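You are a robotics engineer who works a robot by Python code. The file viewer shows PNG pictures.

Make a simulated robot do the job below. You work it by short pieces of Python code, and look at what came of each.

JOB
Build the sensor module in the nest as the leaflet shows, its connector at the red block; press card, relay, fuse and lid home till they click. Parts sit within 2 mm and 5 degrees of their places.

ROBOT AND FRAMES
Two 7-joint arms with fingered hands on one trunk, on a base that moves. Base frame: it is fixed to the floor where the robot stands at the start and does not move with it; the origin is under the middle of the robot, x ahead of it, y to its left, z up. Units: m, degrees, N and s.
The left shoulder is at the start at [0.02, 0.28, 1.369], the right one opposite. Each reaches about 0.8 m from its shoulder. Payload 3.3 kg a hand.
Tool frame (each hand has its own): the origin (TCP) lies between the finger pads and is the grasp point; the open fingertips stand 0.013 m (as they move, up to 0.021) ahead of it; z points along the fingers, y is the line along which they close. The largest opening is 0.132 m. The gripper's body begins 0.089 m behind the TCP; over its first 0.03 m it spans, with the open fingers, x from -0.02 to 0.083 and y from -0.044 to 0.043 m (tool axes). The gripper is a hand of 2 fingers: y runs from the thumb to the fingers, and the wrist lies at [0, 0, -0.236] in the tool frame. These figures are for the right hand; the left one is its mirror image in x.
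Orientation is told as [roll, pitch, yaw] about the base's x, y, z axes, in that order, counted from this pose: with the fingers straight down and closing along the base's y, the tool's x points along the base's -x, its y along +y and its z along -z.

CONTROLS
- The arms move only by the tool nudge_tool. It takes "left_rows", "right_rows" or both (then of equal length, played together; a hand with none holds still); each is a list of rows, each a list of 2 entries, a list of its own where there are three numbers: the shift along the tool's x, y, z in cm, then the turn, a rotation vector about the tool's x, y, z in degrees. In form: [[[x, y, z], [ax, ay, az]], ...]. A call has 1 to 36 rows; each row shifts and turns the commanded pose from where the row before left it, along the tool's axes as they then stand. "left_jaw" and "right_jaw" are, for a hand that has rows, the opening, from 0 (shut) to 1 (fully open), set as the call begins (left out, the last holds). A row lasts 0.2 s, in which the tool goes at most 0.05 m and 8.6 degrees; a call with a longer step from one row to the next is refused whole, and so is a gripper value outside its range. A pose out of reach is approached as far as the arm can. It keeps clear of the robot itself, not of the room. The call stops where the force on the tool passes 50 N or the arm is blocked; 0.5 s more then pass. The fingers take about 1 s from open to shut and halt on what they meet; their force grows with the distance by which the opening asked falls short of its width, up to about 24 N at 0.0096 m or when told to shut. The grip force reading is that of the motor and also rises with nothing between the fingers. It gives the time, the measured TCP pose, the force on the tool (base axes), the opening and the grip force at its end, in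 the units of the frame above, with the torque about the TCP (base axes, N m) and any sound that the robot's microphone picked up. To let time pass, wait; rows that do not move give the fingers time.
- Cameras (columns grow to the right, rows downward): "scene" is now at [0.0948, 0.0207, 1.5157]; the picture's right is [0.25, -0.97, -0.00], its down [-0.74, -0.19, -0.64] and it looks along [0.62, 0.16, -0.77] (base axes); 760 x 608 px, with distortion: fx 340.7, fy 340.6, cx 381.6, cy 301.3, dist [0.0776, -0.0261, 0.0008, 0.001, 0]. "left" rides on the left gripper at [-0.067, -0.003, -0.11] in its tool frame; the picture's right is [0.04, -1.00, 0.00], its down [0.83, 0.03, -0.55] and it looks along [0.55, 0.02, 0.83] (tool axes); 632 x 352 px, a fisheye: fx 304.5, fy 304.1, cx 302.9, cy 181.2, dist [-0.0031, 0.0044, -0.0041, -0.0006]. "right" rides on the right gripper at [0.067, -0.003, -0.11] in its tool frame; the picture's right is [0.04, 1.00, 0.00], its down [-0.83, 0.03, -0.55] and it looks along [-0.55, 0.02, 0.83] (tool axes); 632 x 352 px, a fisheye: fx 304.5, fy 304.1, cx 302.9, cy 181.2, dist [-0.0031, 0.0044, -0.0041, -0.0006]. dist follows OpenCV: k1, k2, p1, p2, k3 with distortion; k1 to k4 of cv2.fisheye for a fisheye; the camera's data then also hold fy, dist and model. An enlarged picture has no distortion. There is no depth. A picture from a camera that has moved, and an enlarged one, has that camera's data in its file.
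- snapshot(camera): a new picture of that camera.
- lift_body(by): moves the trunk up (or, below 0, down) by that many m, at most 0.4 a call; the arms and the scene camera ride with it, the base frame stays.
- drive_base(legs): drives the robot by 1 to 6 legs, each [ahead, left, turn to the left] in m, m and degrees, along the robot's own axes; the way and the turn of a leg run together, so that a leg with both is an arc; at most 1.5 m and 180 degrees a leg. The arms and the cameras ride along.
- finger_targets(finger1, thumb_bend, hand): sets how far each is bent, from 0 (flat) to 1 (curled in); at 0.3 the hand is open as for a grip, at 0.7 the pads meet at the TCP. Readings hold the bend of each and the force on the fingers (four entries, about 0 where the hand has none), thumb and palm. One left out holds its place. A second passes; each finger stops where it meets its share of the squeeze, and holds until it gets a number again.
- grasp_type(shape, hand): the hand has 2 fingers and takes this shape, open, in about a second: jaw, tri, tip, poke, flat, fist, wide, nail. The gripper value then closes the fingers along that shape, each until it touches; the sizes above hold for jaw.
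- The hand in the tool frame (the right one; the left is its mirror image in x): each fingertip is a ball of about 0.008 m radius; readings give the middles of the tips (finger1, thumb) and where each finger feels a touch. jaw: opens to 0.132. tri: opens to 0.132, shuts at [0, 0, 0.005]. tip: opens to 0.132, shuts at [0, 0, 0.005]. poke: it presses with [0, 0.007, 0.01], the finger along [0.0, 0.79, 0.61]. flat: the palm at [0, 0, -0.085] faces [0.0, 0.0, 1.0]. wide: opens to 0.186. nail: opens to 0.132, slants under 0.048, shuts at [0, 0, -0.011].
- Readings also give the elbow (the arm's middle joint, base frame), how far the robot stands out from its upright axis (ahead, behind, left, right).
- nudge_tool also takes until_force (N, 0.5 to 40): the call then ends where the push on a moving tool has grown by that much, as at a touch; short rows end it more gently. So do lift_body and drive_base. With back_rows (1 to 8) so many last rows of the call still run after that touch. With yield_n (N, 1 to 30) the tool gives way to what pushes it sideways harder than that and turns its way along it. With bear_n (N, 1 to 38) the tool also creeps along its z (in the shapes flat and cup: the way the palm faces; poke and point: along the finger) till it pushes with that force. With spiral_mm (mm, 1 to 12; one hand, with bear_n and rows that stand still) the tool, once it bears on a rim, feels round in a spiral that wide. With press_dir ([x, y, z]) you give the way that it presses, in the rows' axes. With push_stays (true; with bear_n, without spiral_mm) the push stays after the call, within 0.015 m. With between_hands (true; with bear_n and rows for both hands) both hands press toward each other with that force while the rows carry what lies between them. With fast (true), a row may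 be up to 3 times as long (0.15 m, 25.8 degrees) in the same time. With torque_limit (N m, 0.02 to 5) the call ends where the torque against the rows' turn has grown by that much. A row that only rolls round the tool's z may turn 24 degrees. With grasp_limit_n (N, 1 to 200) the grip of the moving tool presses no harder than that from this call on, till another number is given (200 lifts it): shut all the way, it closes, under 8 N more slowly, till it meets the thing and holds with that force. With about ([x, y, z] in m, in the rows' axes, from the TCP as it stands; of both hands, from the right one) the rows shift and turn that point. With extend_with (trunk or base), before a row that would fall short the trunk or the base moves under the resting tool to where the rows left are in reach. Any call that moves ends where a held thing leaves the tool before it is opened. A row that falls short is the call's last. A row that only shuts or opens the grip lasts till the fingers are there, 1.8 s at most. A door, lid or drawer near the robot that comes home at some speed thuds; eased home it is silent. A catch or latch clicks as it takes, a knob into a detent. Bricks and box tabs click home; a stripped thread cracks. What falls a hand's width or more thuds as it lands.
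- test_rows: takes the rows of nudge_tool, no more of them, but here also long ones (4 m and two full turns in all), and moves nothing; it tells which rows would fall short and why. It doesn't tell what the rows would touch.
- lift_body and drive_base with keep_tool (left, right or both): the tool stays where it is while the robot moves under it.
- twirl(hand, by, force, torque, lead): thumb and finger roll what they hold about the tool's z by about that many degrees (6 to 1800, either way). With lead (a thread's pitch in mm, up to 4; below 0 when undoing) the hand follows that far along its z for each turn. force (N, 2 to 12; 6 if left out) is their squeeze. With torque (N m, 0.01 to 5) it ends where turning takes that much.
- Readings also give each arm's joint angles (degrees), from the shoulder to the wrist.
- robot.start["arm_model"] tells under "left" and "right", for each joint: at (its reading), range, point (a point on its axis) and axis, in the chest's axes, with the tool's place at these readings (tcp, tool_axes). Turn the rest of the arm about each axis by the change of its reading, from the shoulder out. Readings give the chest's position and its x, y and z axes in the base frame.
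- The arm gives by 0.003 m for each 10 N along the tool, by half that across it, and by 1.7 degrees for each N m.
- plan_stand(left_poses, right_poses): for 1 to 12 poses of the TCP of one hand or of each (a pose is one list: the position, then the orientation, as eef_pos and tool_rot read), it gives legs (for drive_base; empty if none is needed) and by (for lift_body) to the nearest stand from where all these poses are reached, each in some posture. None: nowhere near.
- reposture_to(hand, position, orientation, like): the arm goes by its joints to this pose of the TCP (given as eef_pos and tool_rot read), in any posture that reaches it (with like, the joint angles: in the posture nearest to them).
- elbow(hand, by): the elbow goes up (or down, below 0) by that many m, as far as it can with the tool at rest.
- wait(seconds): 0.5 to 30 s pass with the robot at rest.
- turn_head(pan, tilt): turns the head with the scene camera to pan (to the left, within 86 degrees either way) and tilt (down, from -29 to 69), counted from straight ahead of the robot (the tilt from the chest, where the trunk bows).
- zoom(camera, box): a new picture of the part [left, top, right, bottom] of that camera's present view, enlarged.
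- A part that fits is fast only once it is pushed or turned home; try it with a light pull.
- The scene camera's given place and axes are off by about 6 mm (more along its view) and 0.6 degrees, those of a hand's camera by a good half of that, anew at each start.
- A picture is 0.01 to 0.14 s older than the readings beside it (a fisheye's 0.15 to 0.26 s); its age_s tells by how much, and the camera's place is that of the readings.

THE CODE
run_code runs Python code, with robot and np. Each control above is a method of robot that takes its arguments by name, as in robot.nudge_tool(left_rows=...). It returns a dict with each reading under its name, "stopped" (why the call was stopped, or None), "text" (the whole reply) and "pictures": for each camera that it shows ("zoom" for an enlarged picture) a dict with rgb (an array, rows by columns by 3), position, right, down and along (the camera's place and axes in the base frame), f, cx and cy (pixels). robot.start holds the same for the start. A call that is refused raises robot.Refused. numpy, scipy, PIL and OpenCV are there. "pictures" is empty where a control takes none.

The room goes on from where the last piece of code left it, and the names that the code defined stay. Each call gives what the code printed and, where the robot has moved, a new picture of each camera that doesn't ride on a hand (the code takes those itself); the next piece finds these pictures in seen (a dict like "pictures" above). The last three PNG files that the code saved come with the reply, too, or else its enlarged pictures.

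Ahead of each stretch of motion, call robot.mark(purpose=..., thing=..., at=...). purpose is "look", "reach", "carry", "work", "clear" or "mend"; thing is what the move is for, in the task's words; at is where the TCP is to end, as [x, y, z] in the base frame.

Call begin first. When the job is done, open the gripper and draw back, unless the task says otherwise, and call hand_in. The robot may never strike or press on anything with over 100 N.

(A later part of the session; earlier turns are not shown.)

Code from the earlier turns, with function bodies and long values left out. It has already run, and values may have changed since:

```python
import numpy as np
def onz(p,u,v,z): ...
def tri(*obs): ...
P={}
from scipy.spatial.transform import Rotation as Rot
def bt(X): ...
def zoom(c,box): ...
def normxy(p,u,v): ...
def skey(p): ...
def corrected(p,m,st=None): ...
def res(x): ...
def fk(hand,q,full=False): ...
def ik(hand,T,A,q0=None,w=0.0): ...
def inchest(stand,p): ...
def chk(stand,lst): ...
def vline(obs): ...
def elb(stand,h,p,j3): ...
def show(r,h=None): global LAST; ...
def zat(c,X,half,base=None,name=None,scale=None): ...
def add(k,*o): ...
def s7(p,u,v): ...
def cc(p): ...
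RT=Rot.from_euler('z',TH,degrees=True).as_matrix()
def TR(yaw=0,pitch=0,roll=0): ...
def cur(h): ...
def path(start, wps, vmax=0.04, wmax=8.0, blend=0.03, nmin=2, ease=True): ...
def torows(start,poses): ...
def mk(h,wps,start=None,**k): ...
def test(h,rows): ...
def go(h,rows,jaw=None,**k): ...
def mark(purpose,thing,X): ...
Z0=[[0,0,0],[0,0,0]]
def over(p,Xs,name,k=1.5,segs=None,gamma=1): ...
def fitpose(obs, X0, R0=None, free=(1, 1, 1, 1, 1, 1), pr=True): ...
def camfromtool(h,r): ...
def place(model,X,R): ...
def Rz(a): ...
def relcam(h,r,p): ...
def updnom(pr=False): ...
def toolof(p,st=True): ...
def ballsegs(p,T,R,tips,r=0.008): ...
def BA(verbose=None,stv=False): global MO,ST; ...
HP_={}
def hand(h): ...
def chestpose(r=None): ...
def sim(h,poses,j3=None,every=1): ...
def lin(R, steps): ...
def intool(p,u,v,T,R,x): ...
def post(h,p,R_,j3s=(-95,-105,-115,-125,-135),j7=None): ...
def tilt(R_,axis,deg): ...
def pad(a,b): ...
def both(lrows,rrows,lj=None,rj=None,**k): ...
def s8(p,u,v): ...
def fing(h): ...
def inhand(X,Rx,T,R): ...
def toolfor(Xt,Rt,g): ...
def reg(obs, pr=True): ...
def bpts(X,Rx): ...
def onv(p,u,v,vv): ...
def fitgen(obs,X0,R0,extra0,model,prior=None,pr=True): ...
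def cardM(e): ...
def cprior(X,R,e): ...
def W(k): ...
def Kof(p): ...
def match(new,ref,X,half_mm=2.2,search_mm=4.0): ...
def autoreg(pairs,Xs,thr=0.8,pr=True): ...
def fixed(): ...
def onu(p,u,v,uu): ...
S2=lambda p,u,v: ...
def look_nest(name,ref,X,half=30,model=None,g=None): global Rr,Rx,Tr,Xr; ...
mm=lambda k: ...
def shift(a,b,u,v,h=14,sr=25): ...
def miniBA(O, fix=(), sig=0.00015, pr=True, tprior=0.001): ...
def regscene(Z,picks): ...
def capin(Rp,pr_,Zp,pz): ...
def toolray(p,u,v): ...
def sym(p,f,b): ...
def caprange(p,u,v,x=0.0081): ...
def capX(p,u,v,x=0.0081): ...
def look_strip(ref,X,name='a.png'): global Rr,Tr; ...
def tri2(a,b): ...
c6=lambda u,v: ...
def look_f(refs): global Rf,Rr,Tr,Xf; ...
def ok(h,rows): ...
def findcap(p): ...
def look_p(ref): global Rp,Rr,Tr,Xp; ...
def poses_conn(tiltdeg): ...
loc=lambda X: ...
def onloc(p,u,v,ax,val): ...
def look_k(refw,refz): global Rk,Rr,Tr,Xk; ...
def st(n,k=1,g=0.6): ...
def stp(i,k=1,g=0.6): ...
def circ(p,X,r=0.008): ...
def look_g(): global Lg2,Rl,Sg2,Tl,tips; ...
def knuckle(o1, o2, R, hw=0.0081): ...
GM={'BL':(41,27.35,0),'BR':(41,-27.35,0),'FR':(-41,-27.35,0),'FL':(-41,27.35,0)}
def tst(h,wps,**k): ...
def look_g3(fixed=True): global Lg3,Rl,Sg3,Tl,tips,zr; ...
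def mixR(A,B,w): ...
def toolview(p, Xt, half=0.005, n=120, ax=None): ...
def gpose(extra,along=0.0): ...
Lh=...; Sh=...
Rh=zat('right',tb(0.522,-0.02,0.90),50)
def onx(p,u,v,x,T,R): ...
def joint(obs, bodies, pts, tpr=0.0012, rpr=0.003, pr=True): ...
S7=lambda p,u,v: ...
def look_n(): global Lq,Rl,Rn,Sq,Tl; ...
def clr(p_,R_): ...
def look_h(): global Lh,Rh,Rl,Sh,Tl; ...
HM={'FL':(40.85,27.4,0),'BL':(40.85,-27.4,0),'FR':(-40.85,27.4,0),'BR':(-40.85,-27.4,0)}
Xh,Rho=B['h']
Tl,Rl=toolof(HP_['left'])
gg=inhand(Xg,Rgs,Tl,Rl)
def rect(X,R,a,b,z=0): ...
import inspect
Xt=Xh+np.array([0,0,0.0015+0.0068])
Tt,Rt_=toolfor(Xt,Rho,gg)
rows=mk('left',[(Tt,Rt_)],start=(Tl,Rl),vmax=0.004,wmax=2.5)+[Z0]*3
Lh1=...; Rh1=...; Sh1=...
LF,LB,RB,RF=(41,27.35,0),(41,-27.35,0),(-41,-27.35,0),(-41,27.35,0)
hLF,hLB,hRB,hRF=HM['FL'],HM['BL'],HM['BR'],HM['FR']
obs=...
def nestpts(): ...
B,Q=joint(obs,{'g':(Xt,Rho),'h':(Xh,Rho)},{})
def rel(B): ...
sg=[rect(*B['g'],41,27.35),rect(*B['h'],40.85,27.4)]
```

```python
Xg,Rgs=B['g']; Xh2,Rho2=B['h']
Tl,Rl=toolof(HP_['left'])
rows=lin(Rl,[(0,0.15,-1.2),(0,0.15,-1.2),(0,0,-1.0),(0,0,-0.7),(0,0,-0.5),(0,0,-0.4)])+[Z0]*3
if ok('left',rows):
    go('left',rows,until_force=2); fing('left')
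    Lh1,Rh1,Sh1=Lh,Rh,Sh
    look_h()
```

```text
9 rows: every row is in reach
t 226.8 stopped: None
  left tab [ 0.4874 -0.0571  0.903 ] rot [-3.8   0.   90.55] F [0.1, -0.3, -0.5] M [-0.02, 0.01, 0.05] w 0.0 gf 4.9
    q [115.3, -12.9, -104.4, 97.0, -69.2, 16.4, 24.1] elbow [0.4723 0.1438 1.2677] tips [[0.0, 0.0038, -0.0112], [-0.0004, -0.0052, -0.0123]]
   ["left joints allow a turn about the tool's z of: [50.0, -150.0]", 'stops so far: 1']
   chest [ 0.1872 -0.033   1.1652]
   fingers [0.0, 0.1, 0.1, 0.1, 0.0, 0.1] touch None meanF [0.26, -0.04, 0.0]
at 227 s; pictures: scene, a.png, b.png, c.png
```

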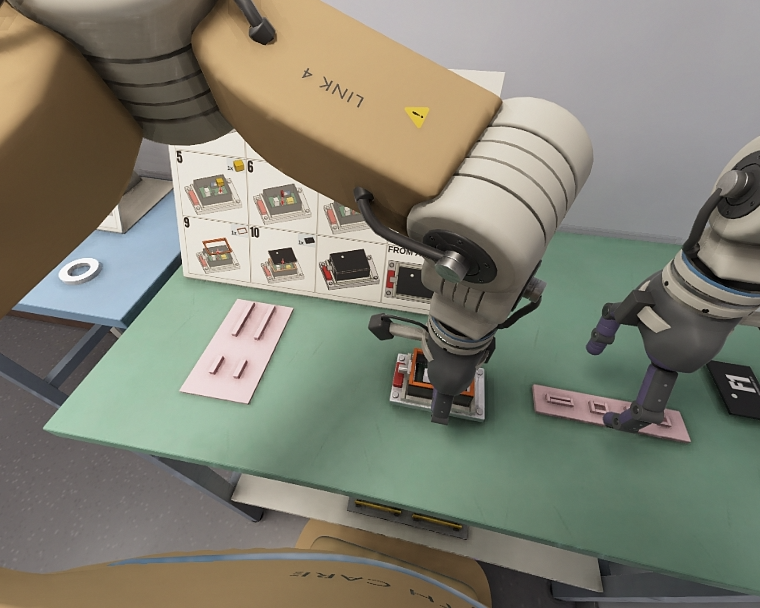

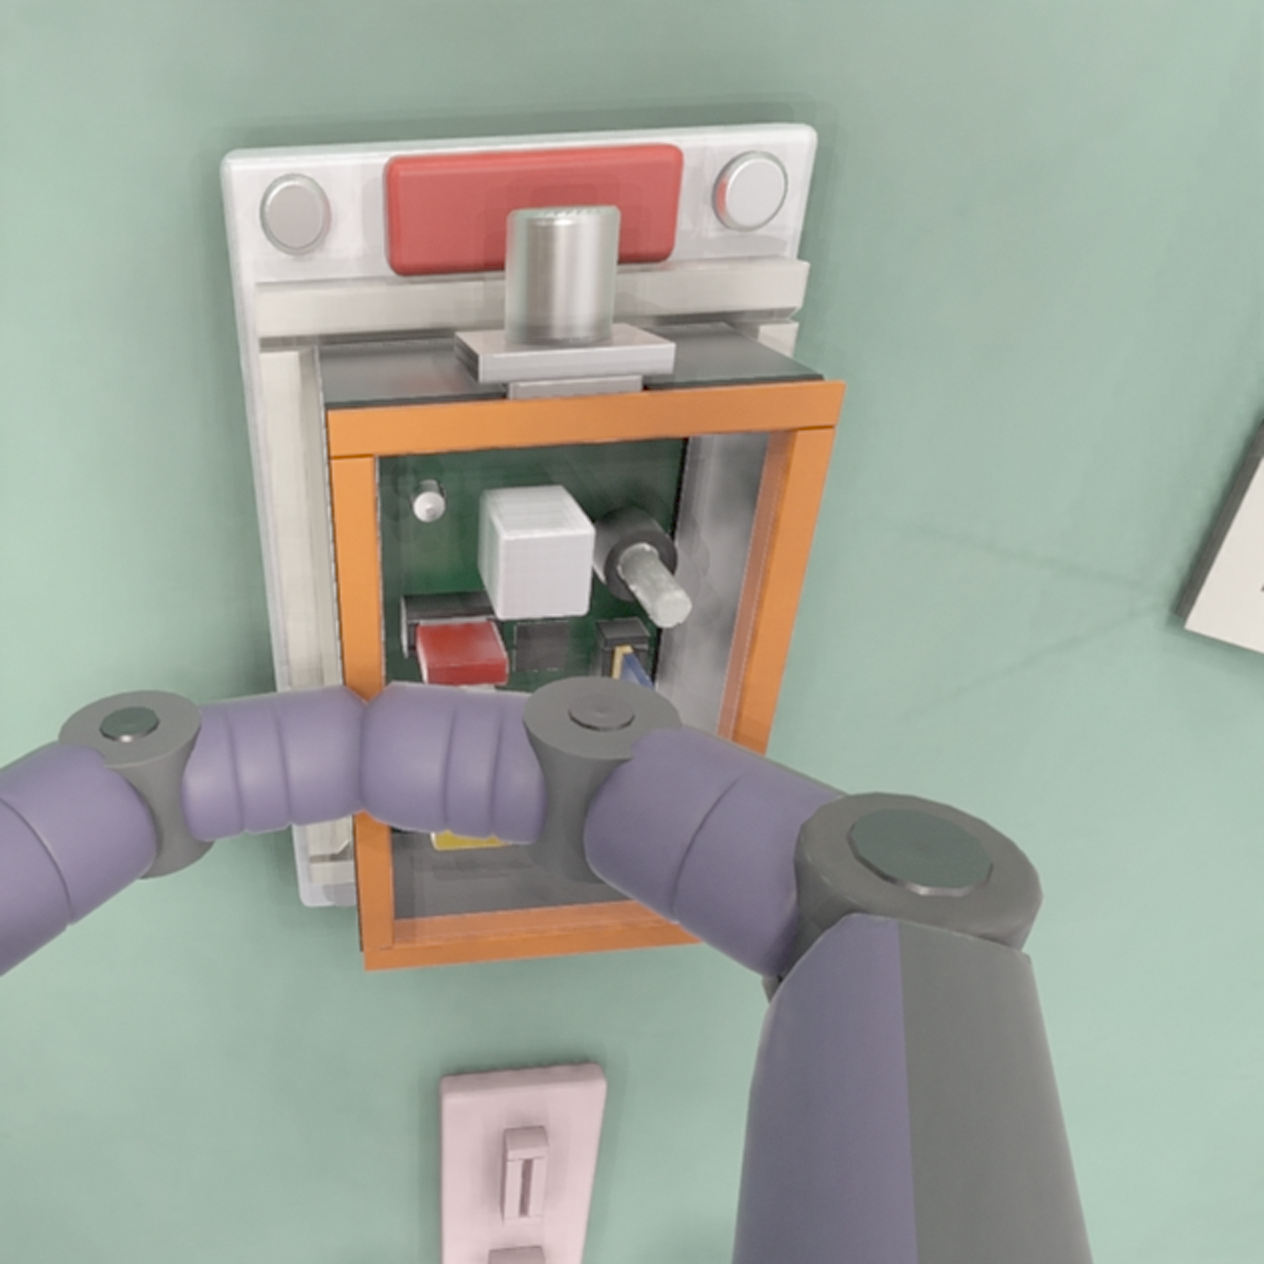

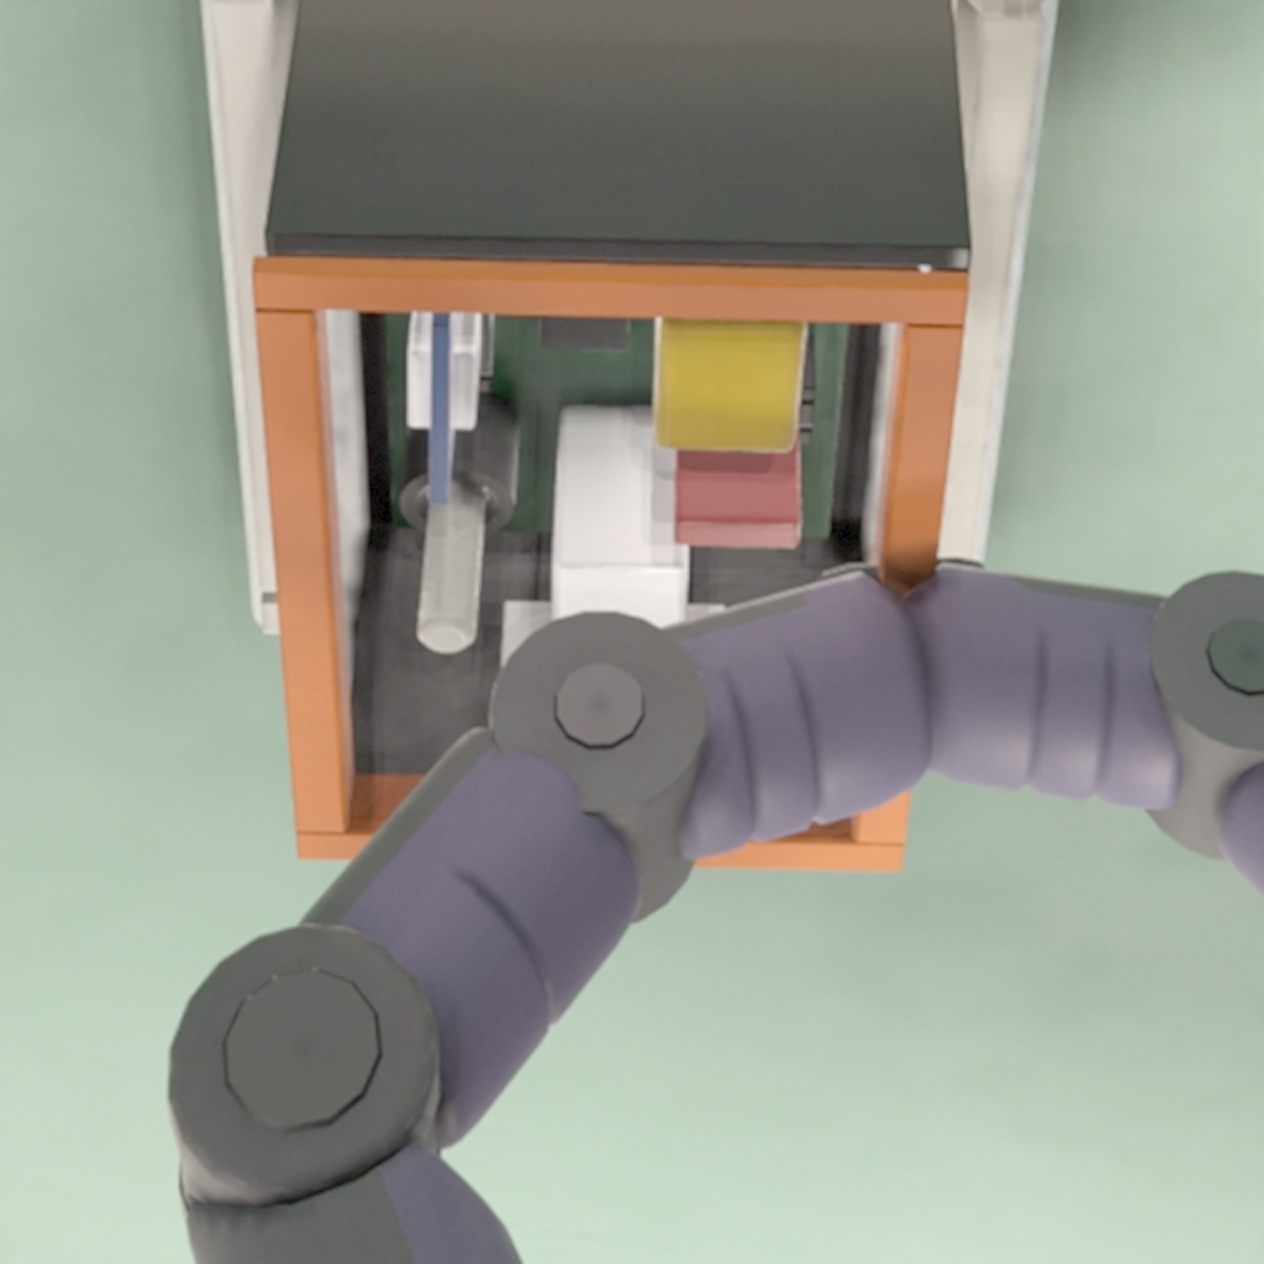

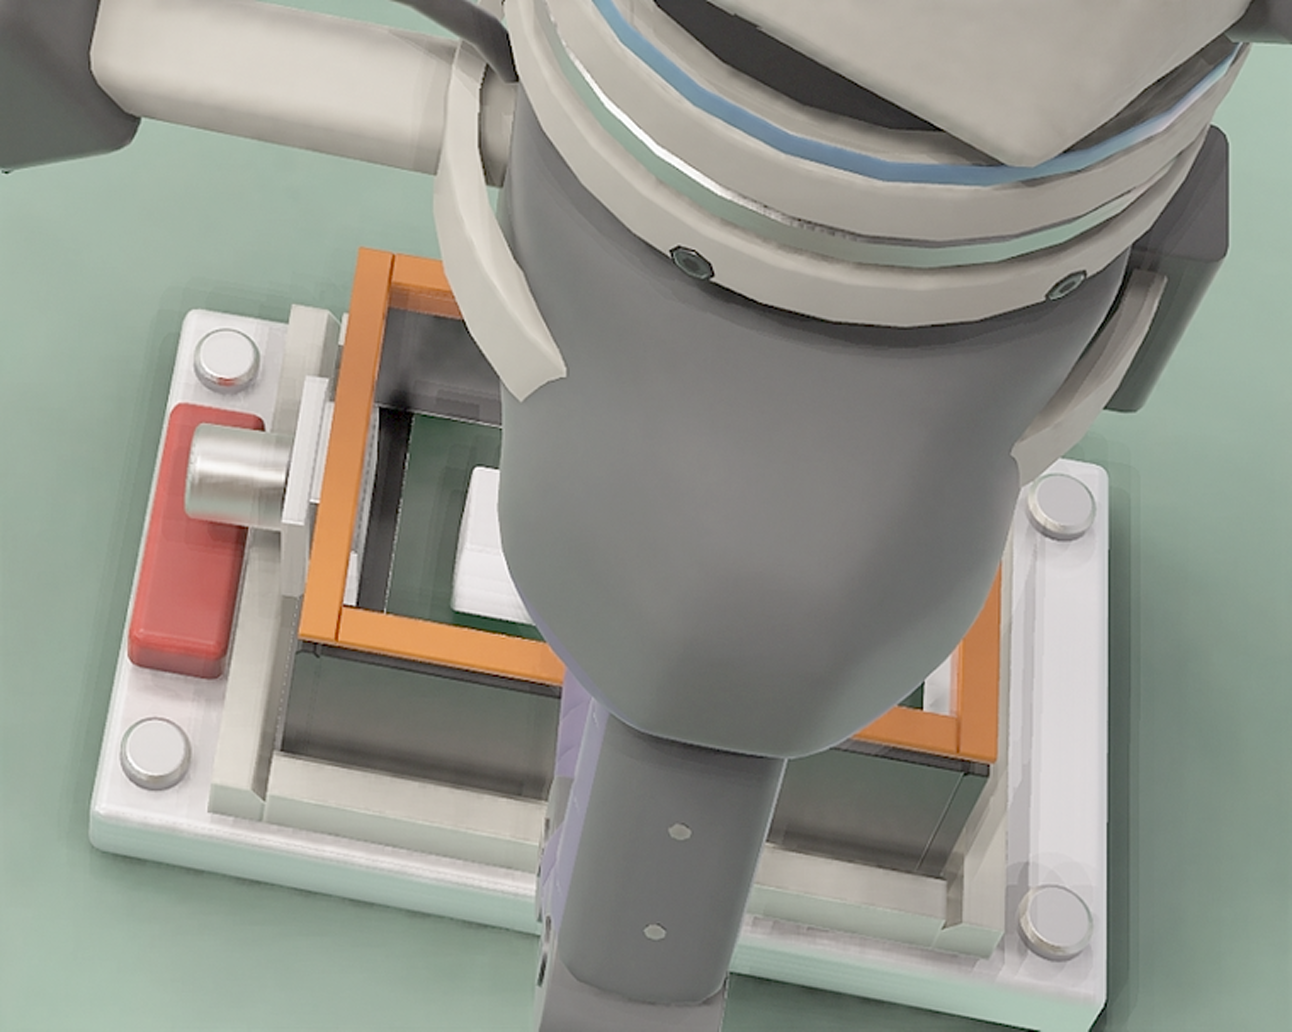

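```python
obs=[('b','g',LF,*S2(Lh,328,410)),('b','g',LB,*S2(Lh,845,381)),('b','g',RF,*S2(Lh,365,969)),
     ('b','h',hLF,*S2(Lh,326,404)),('b','h',hLB,*S2(Lh,823,376)),
     ('b','g',RB,*S2(Rh,254,272)),('b','g',RF,*S2(Rh,967,286)),('b','g',LB,*S2(Rh,298,858)),('b','g',LF,*S2(Rh,901,870)),
     ('b','h',hRB,*S2(Rh,266,234)),('b','h',hRF,*S2(Rh,970,248)),
     ('b','g',LB,*S7(Sh,360,248)),('b','g',LF,*S7(Sh,299,637)),('b','g',RF,*S7(Sh,997,760)),('b','h',hRF,*S7(Sh,988,775))]
for new,ref in ((Lh,Lh1),(Sh,Sh1)):
    try: autoreg((new,ref),[P[k] for k in nestpts()]+rect(Xh,Rho,40.85,27.4)[:4])
    except Exception as e: print(e)
B,Q=joint(obs,{'g':(Xg-[0,0,0.005],Rho),'h':(Xh,Rho)},{})
rel(B)
sg=[rect(*B['g'],41,27.35),rect(*B['h'],40.85,27.4)]
over(Lh,[],'a.png',k=2,gamma=0.55,segs=sg); over(Rh,[],'b.png',k=2,gamma=0.55,segs=sg); over(Sh,[],'c.png',k=1.7,gamma=0.55,segs=sg)
```

```text
autoreg left 4 pts rms 0.538 [0.16 1.56 3.8 ] [-0.1 -1.2 -2.2]
autoreg scene 4 pts rms 0.14 [-0.68  0.05  0.45] [-0.4  0.   1.1]
res [0.2  0.15 0.1  0.08 0.14 0.05 0.16 0.15 0.2  0.19 0.11 0.14 0.32 0.07 0.24]
left [ 0.33 -0.1  -2.47] [1.3 0.9 1.9]
right [-0.4  -0.04  1.03] [ 0.3 -0.6  0.7]
scene [0.06 0.13 1.44] [ 1.3 -0.9 -1.7]
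g [513.54 -58.36 911.6 ] [-0.19  0.31 90.5 ]
h [513.29 -58.41 907.7 ] [-0.12  0.61 90.36]
rel [ 0.01 -0.26  3.9 ] [-0.07 -0.3   0.14]
at 227 s; pictures: a.png, b.png, c.png
```

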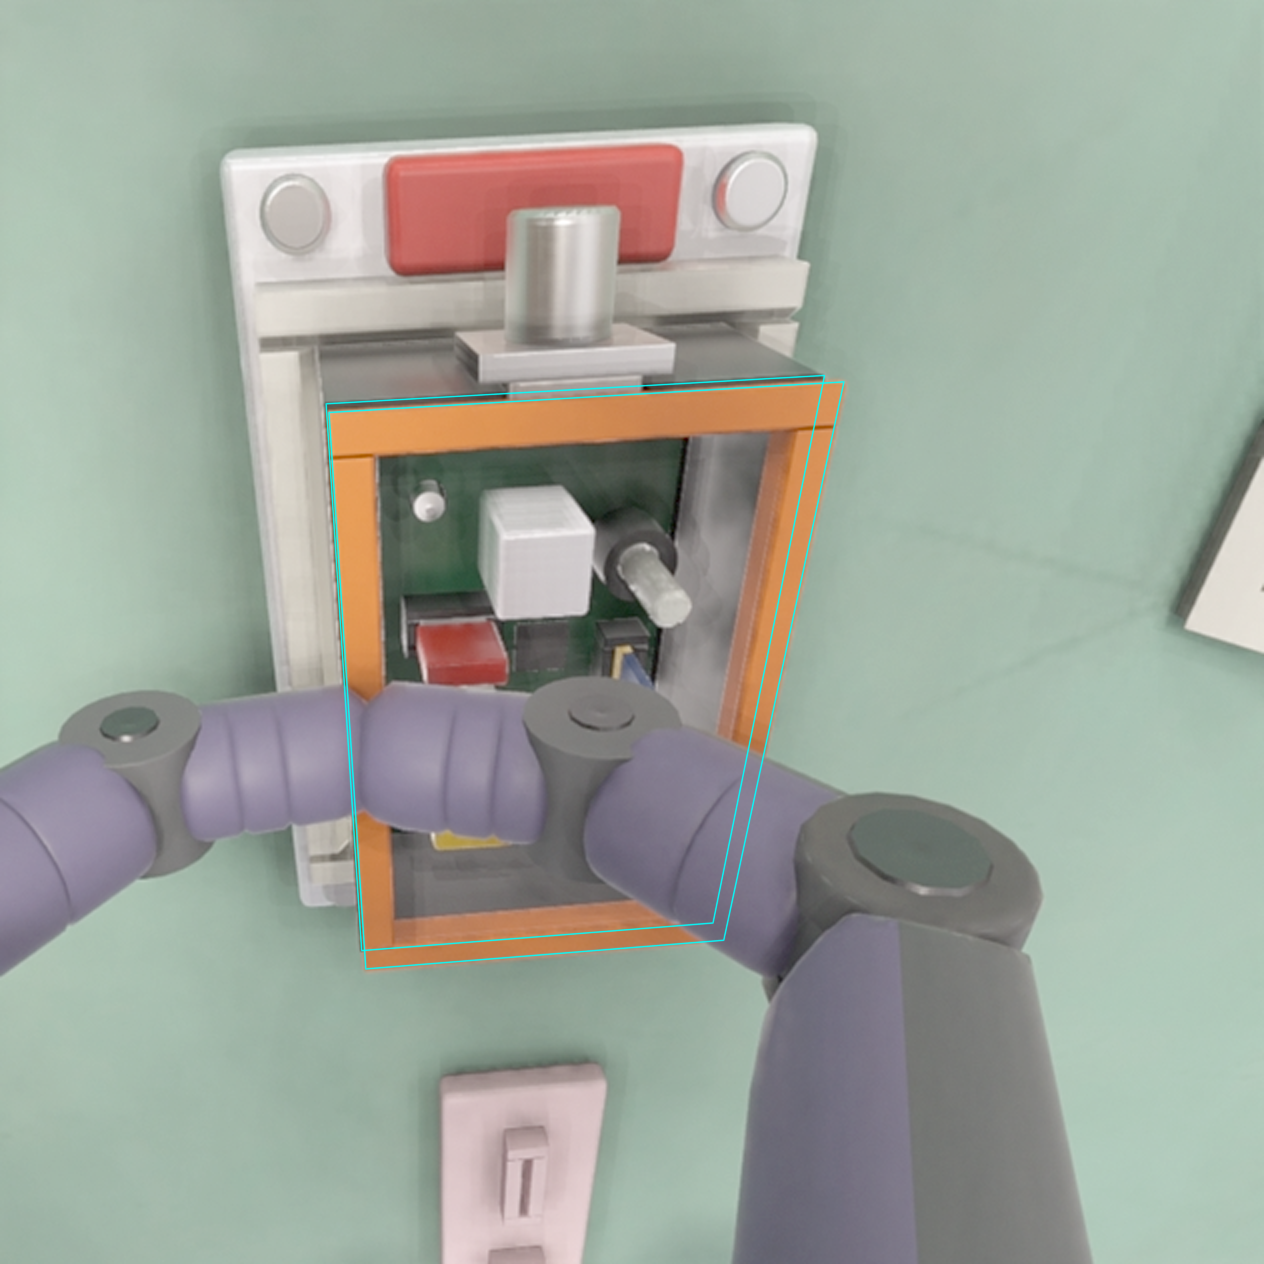

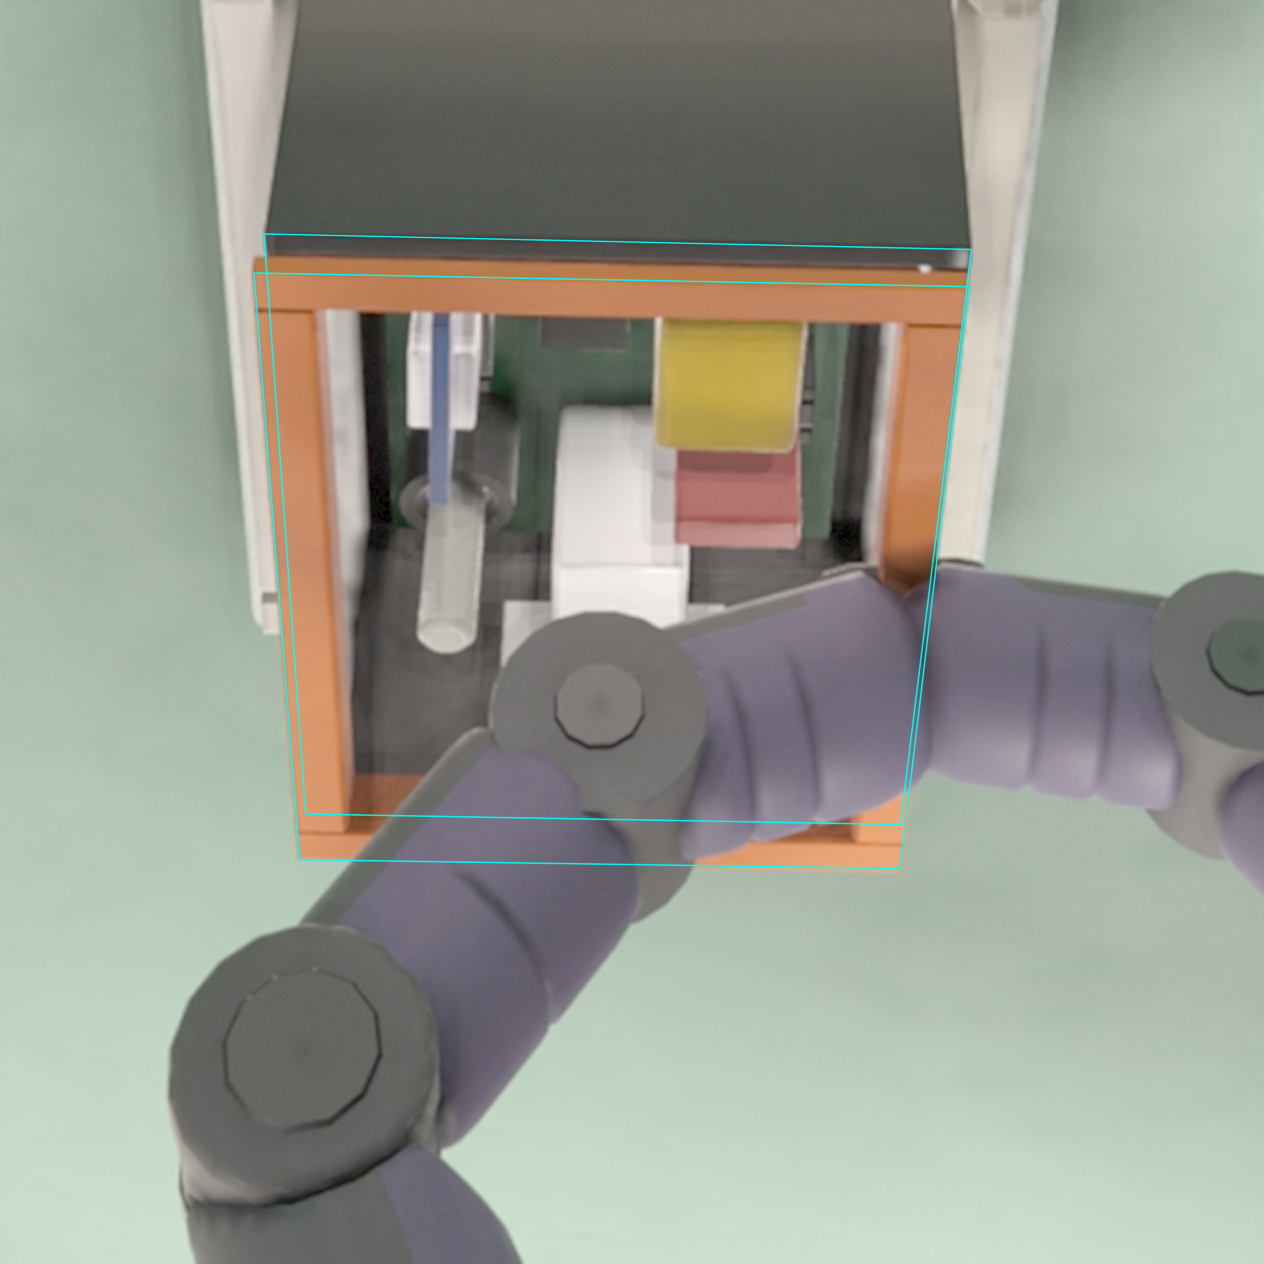

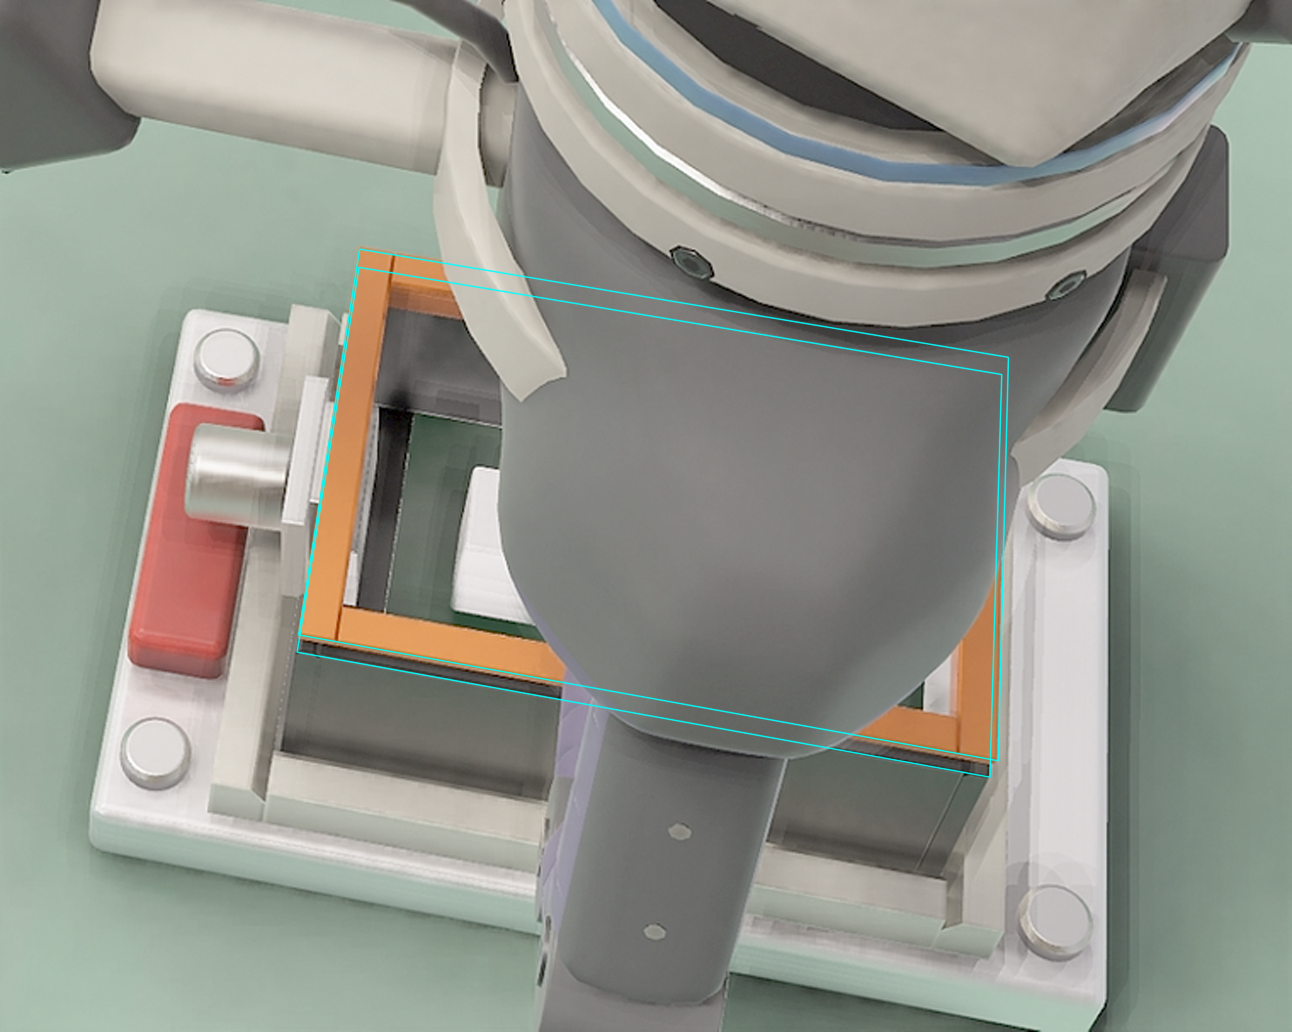

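```python
Tl,Rl=cur('left')
rows=lin(Rl,[(-0.1,0,-0.5),(-0.1,0,-0.5),(0,0,-0.4),(0,0,-0.3),(0,0,-0.3)])+[Z0]*3
if ok('left',rows):
    go('left',rows,until_force=1.5); fing('left')
    Lh1,Rh1,Sh1=Lh,Rh,Sh
    look_h()
```

```text
8 rows: every row is in reach
t 228.5 stopped: stopped in row 6 (left hand): the force on the tool changed by as much as was asked; the commanded pose now lies on the row's line, as far along as the tool got
  left tab [ 0.4865 -0.0561  0.9017] rot [-3.8   0.   90.55] F [1.2, 0.1, 1.7] M [0.0, 0.02, -0.04] w 0.0 gf 5.0
    q [115.1, -12.9, -104.6, 97.1, -69.1, 16.1, 24.2] elbow [0.4699 0.1438 1.2684] tips [[0.0, 0.0038, -0.0112], [-0.0004, -0.0052, -0.0123]]
   ["left joints allow a turn about the tool's z of: [50.0, -150.0]", 'stops so far: 1', "stopped in row 6 (left hand): the force on the tool changed by as much as was asked; the commanded pose now lies on the row's line, as far along as the tool got"]
   chest [ 0.1871 -0.033   1.1652]
   fingers [0.0, 0.0, 0.0, 0.1, 0.0, 0.0] touch None meanF None
at 229 s; pictures: scene, a.png, b.png, c.png
```

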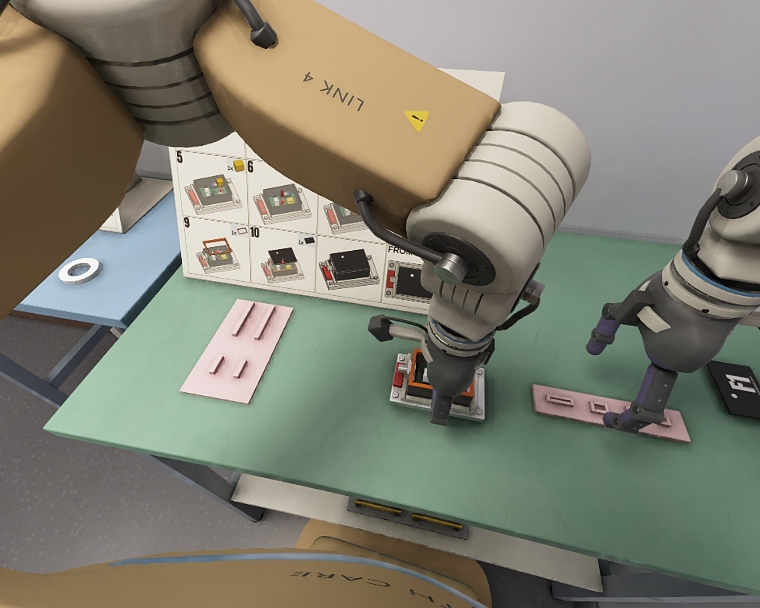

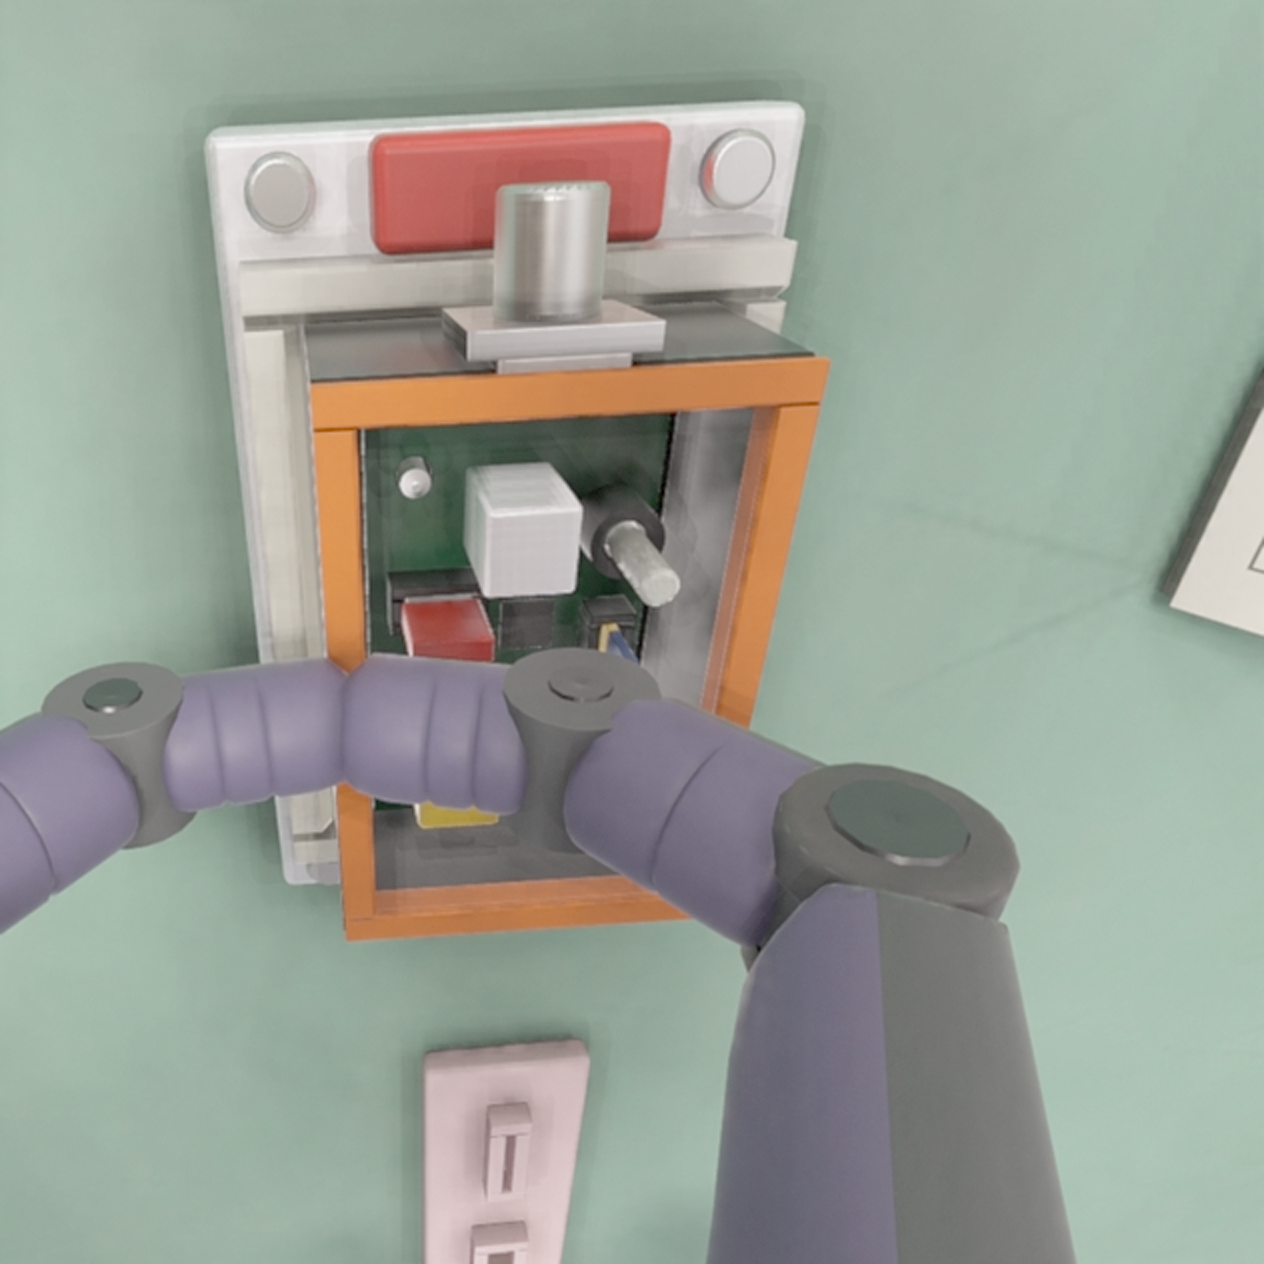

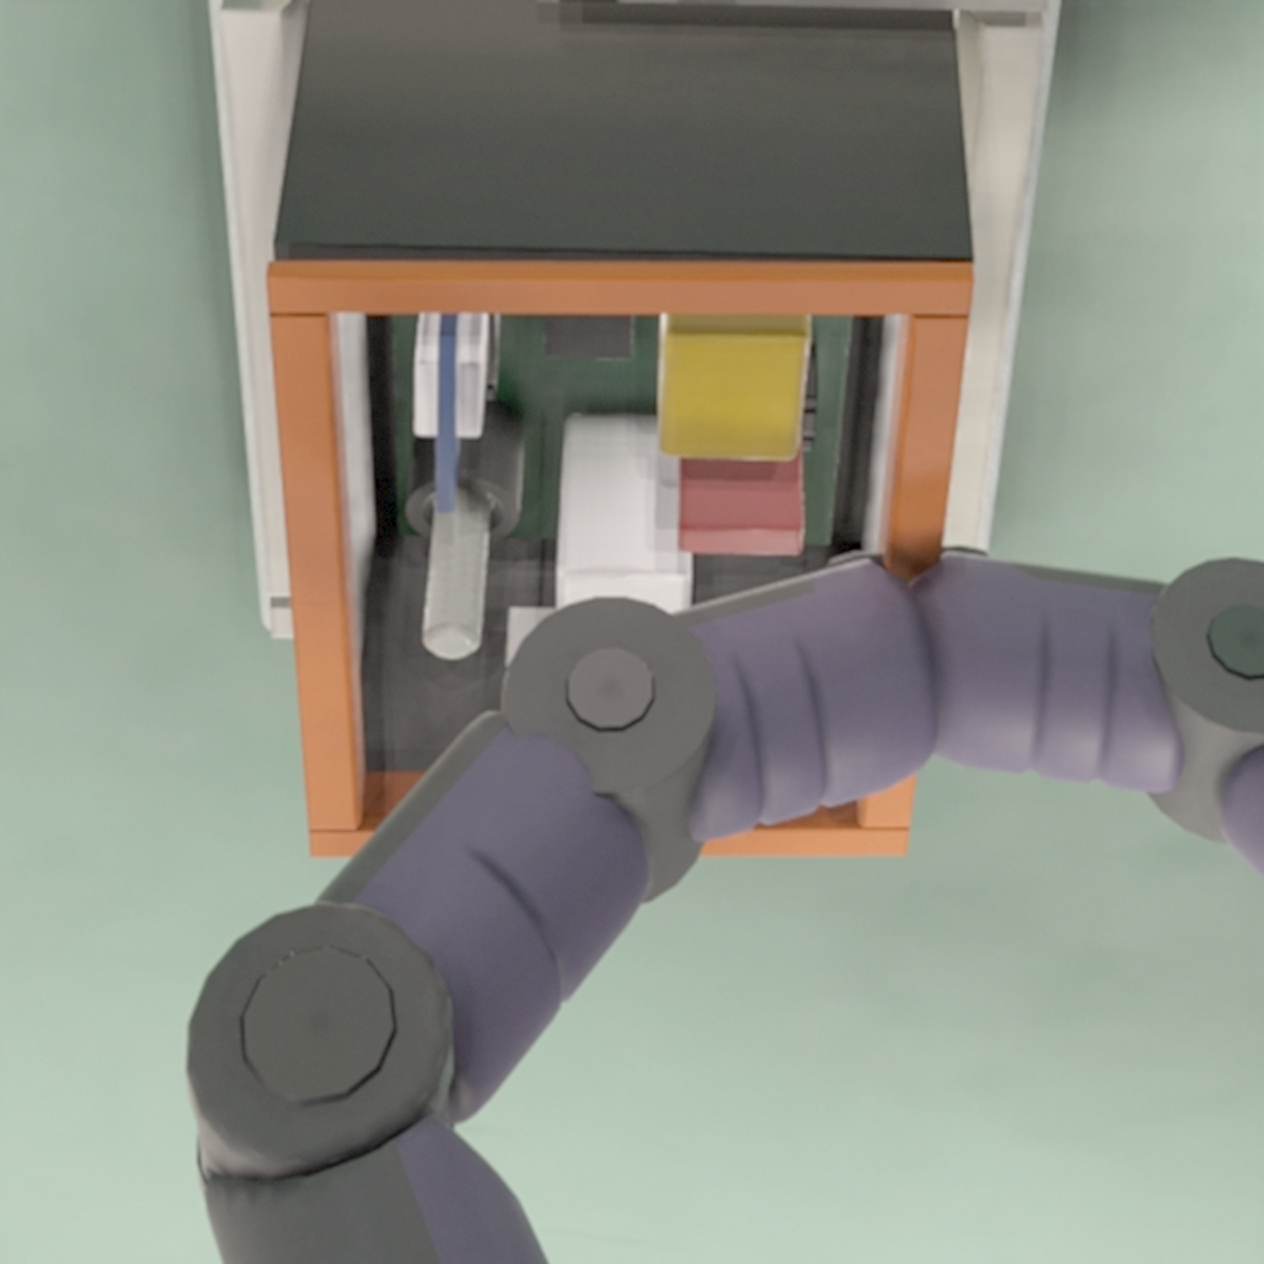

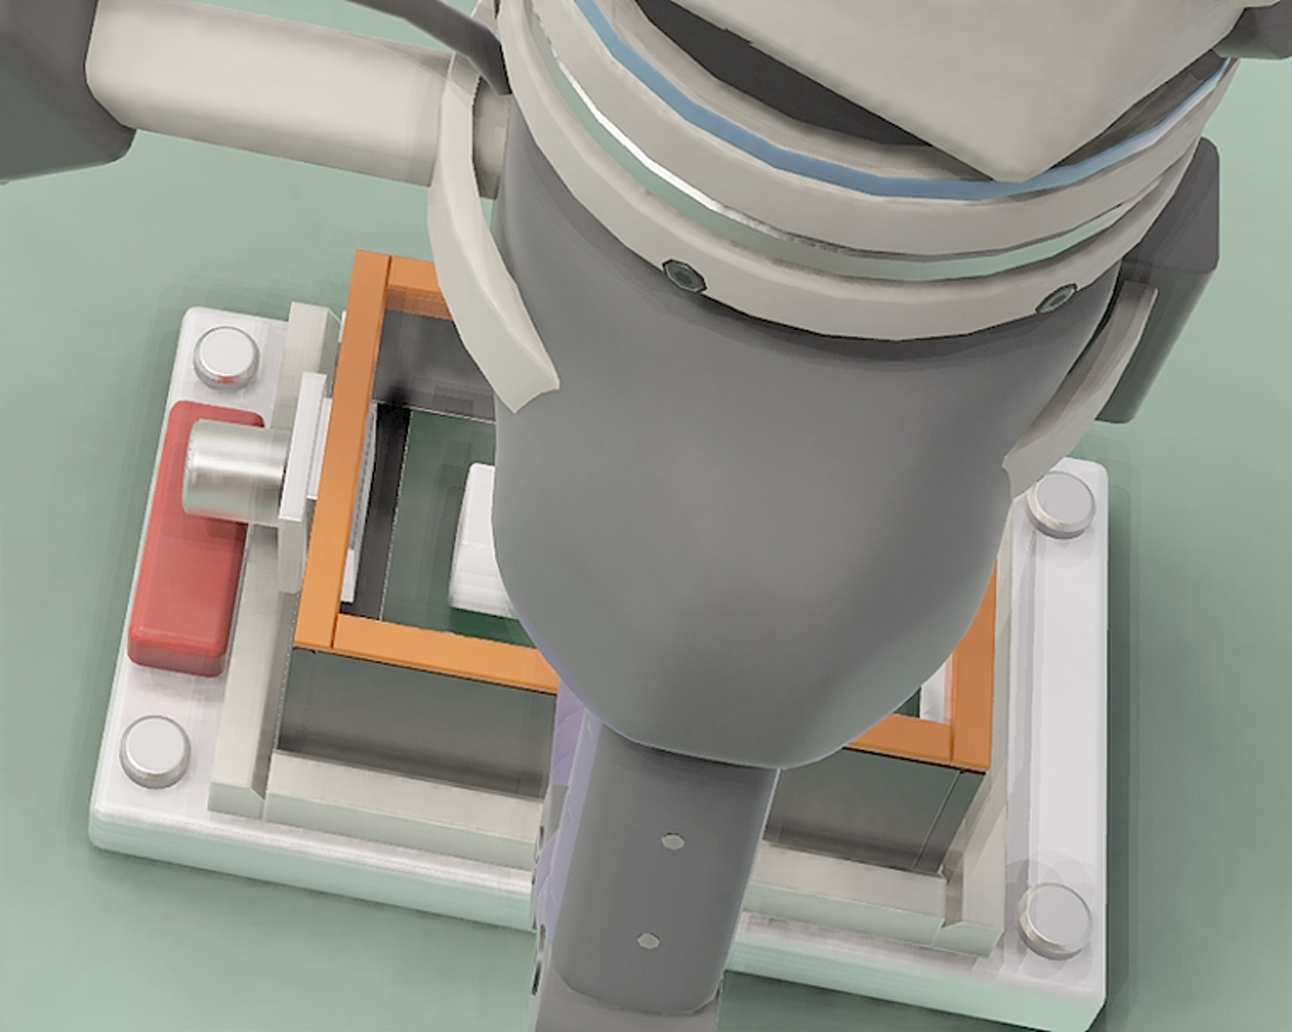

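```python
Tl,Rl=cur('left')
mark('clear','gasket',Tl+[0,0,0.02])
go('left',[Z0]*4,jaw=0.1); fing('left')
Lh1,Rh1,Sh1=Lh,Rh,Sh
look_h()
```

```text
t 230.1 stopped: None
  left tab [ 0.4865 -0.0563  0.9019] rot [-3.8   0.   90.55] F [0.6, 0.1, 0.3] M [0.0, 0.0, 0.0] w 0.0129 gf 0.0
    q [115.1, -12.9, -104.6, 97.1, -69.1, 16.1, 24.3] elbow [0.4698 0.1416 1.2682] tips [[-0.0005, 0.0155, -0.0115], [0.0, -0.0137, -0.0122]]
   ["left joints allow a turn about the tool's z of: [50.0, -150.0]", 'stops so far: 1']
   chest [ 0.1872 -0.033   1.1652]
   fingers [0.1, 0.1, 0.0, 0.0, 0.0, 0.0] touch None meanF [-0.04, 0.13, 0.59]
at 230 s; pictures: scene, a.png, b.png, c.png
```

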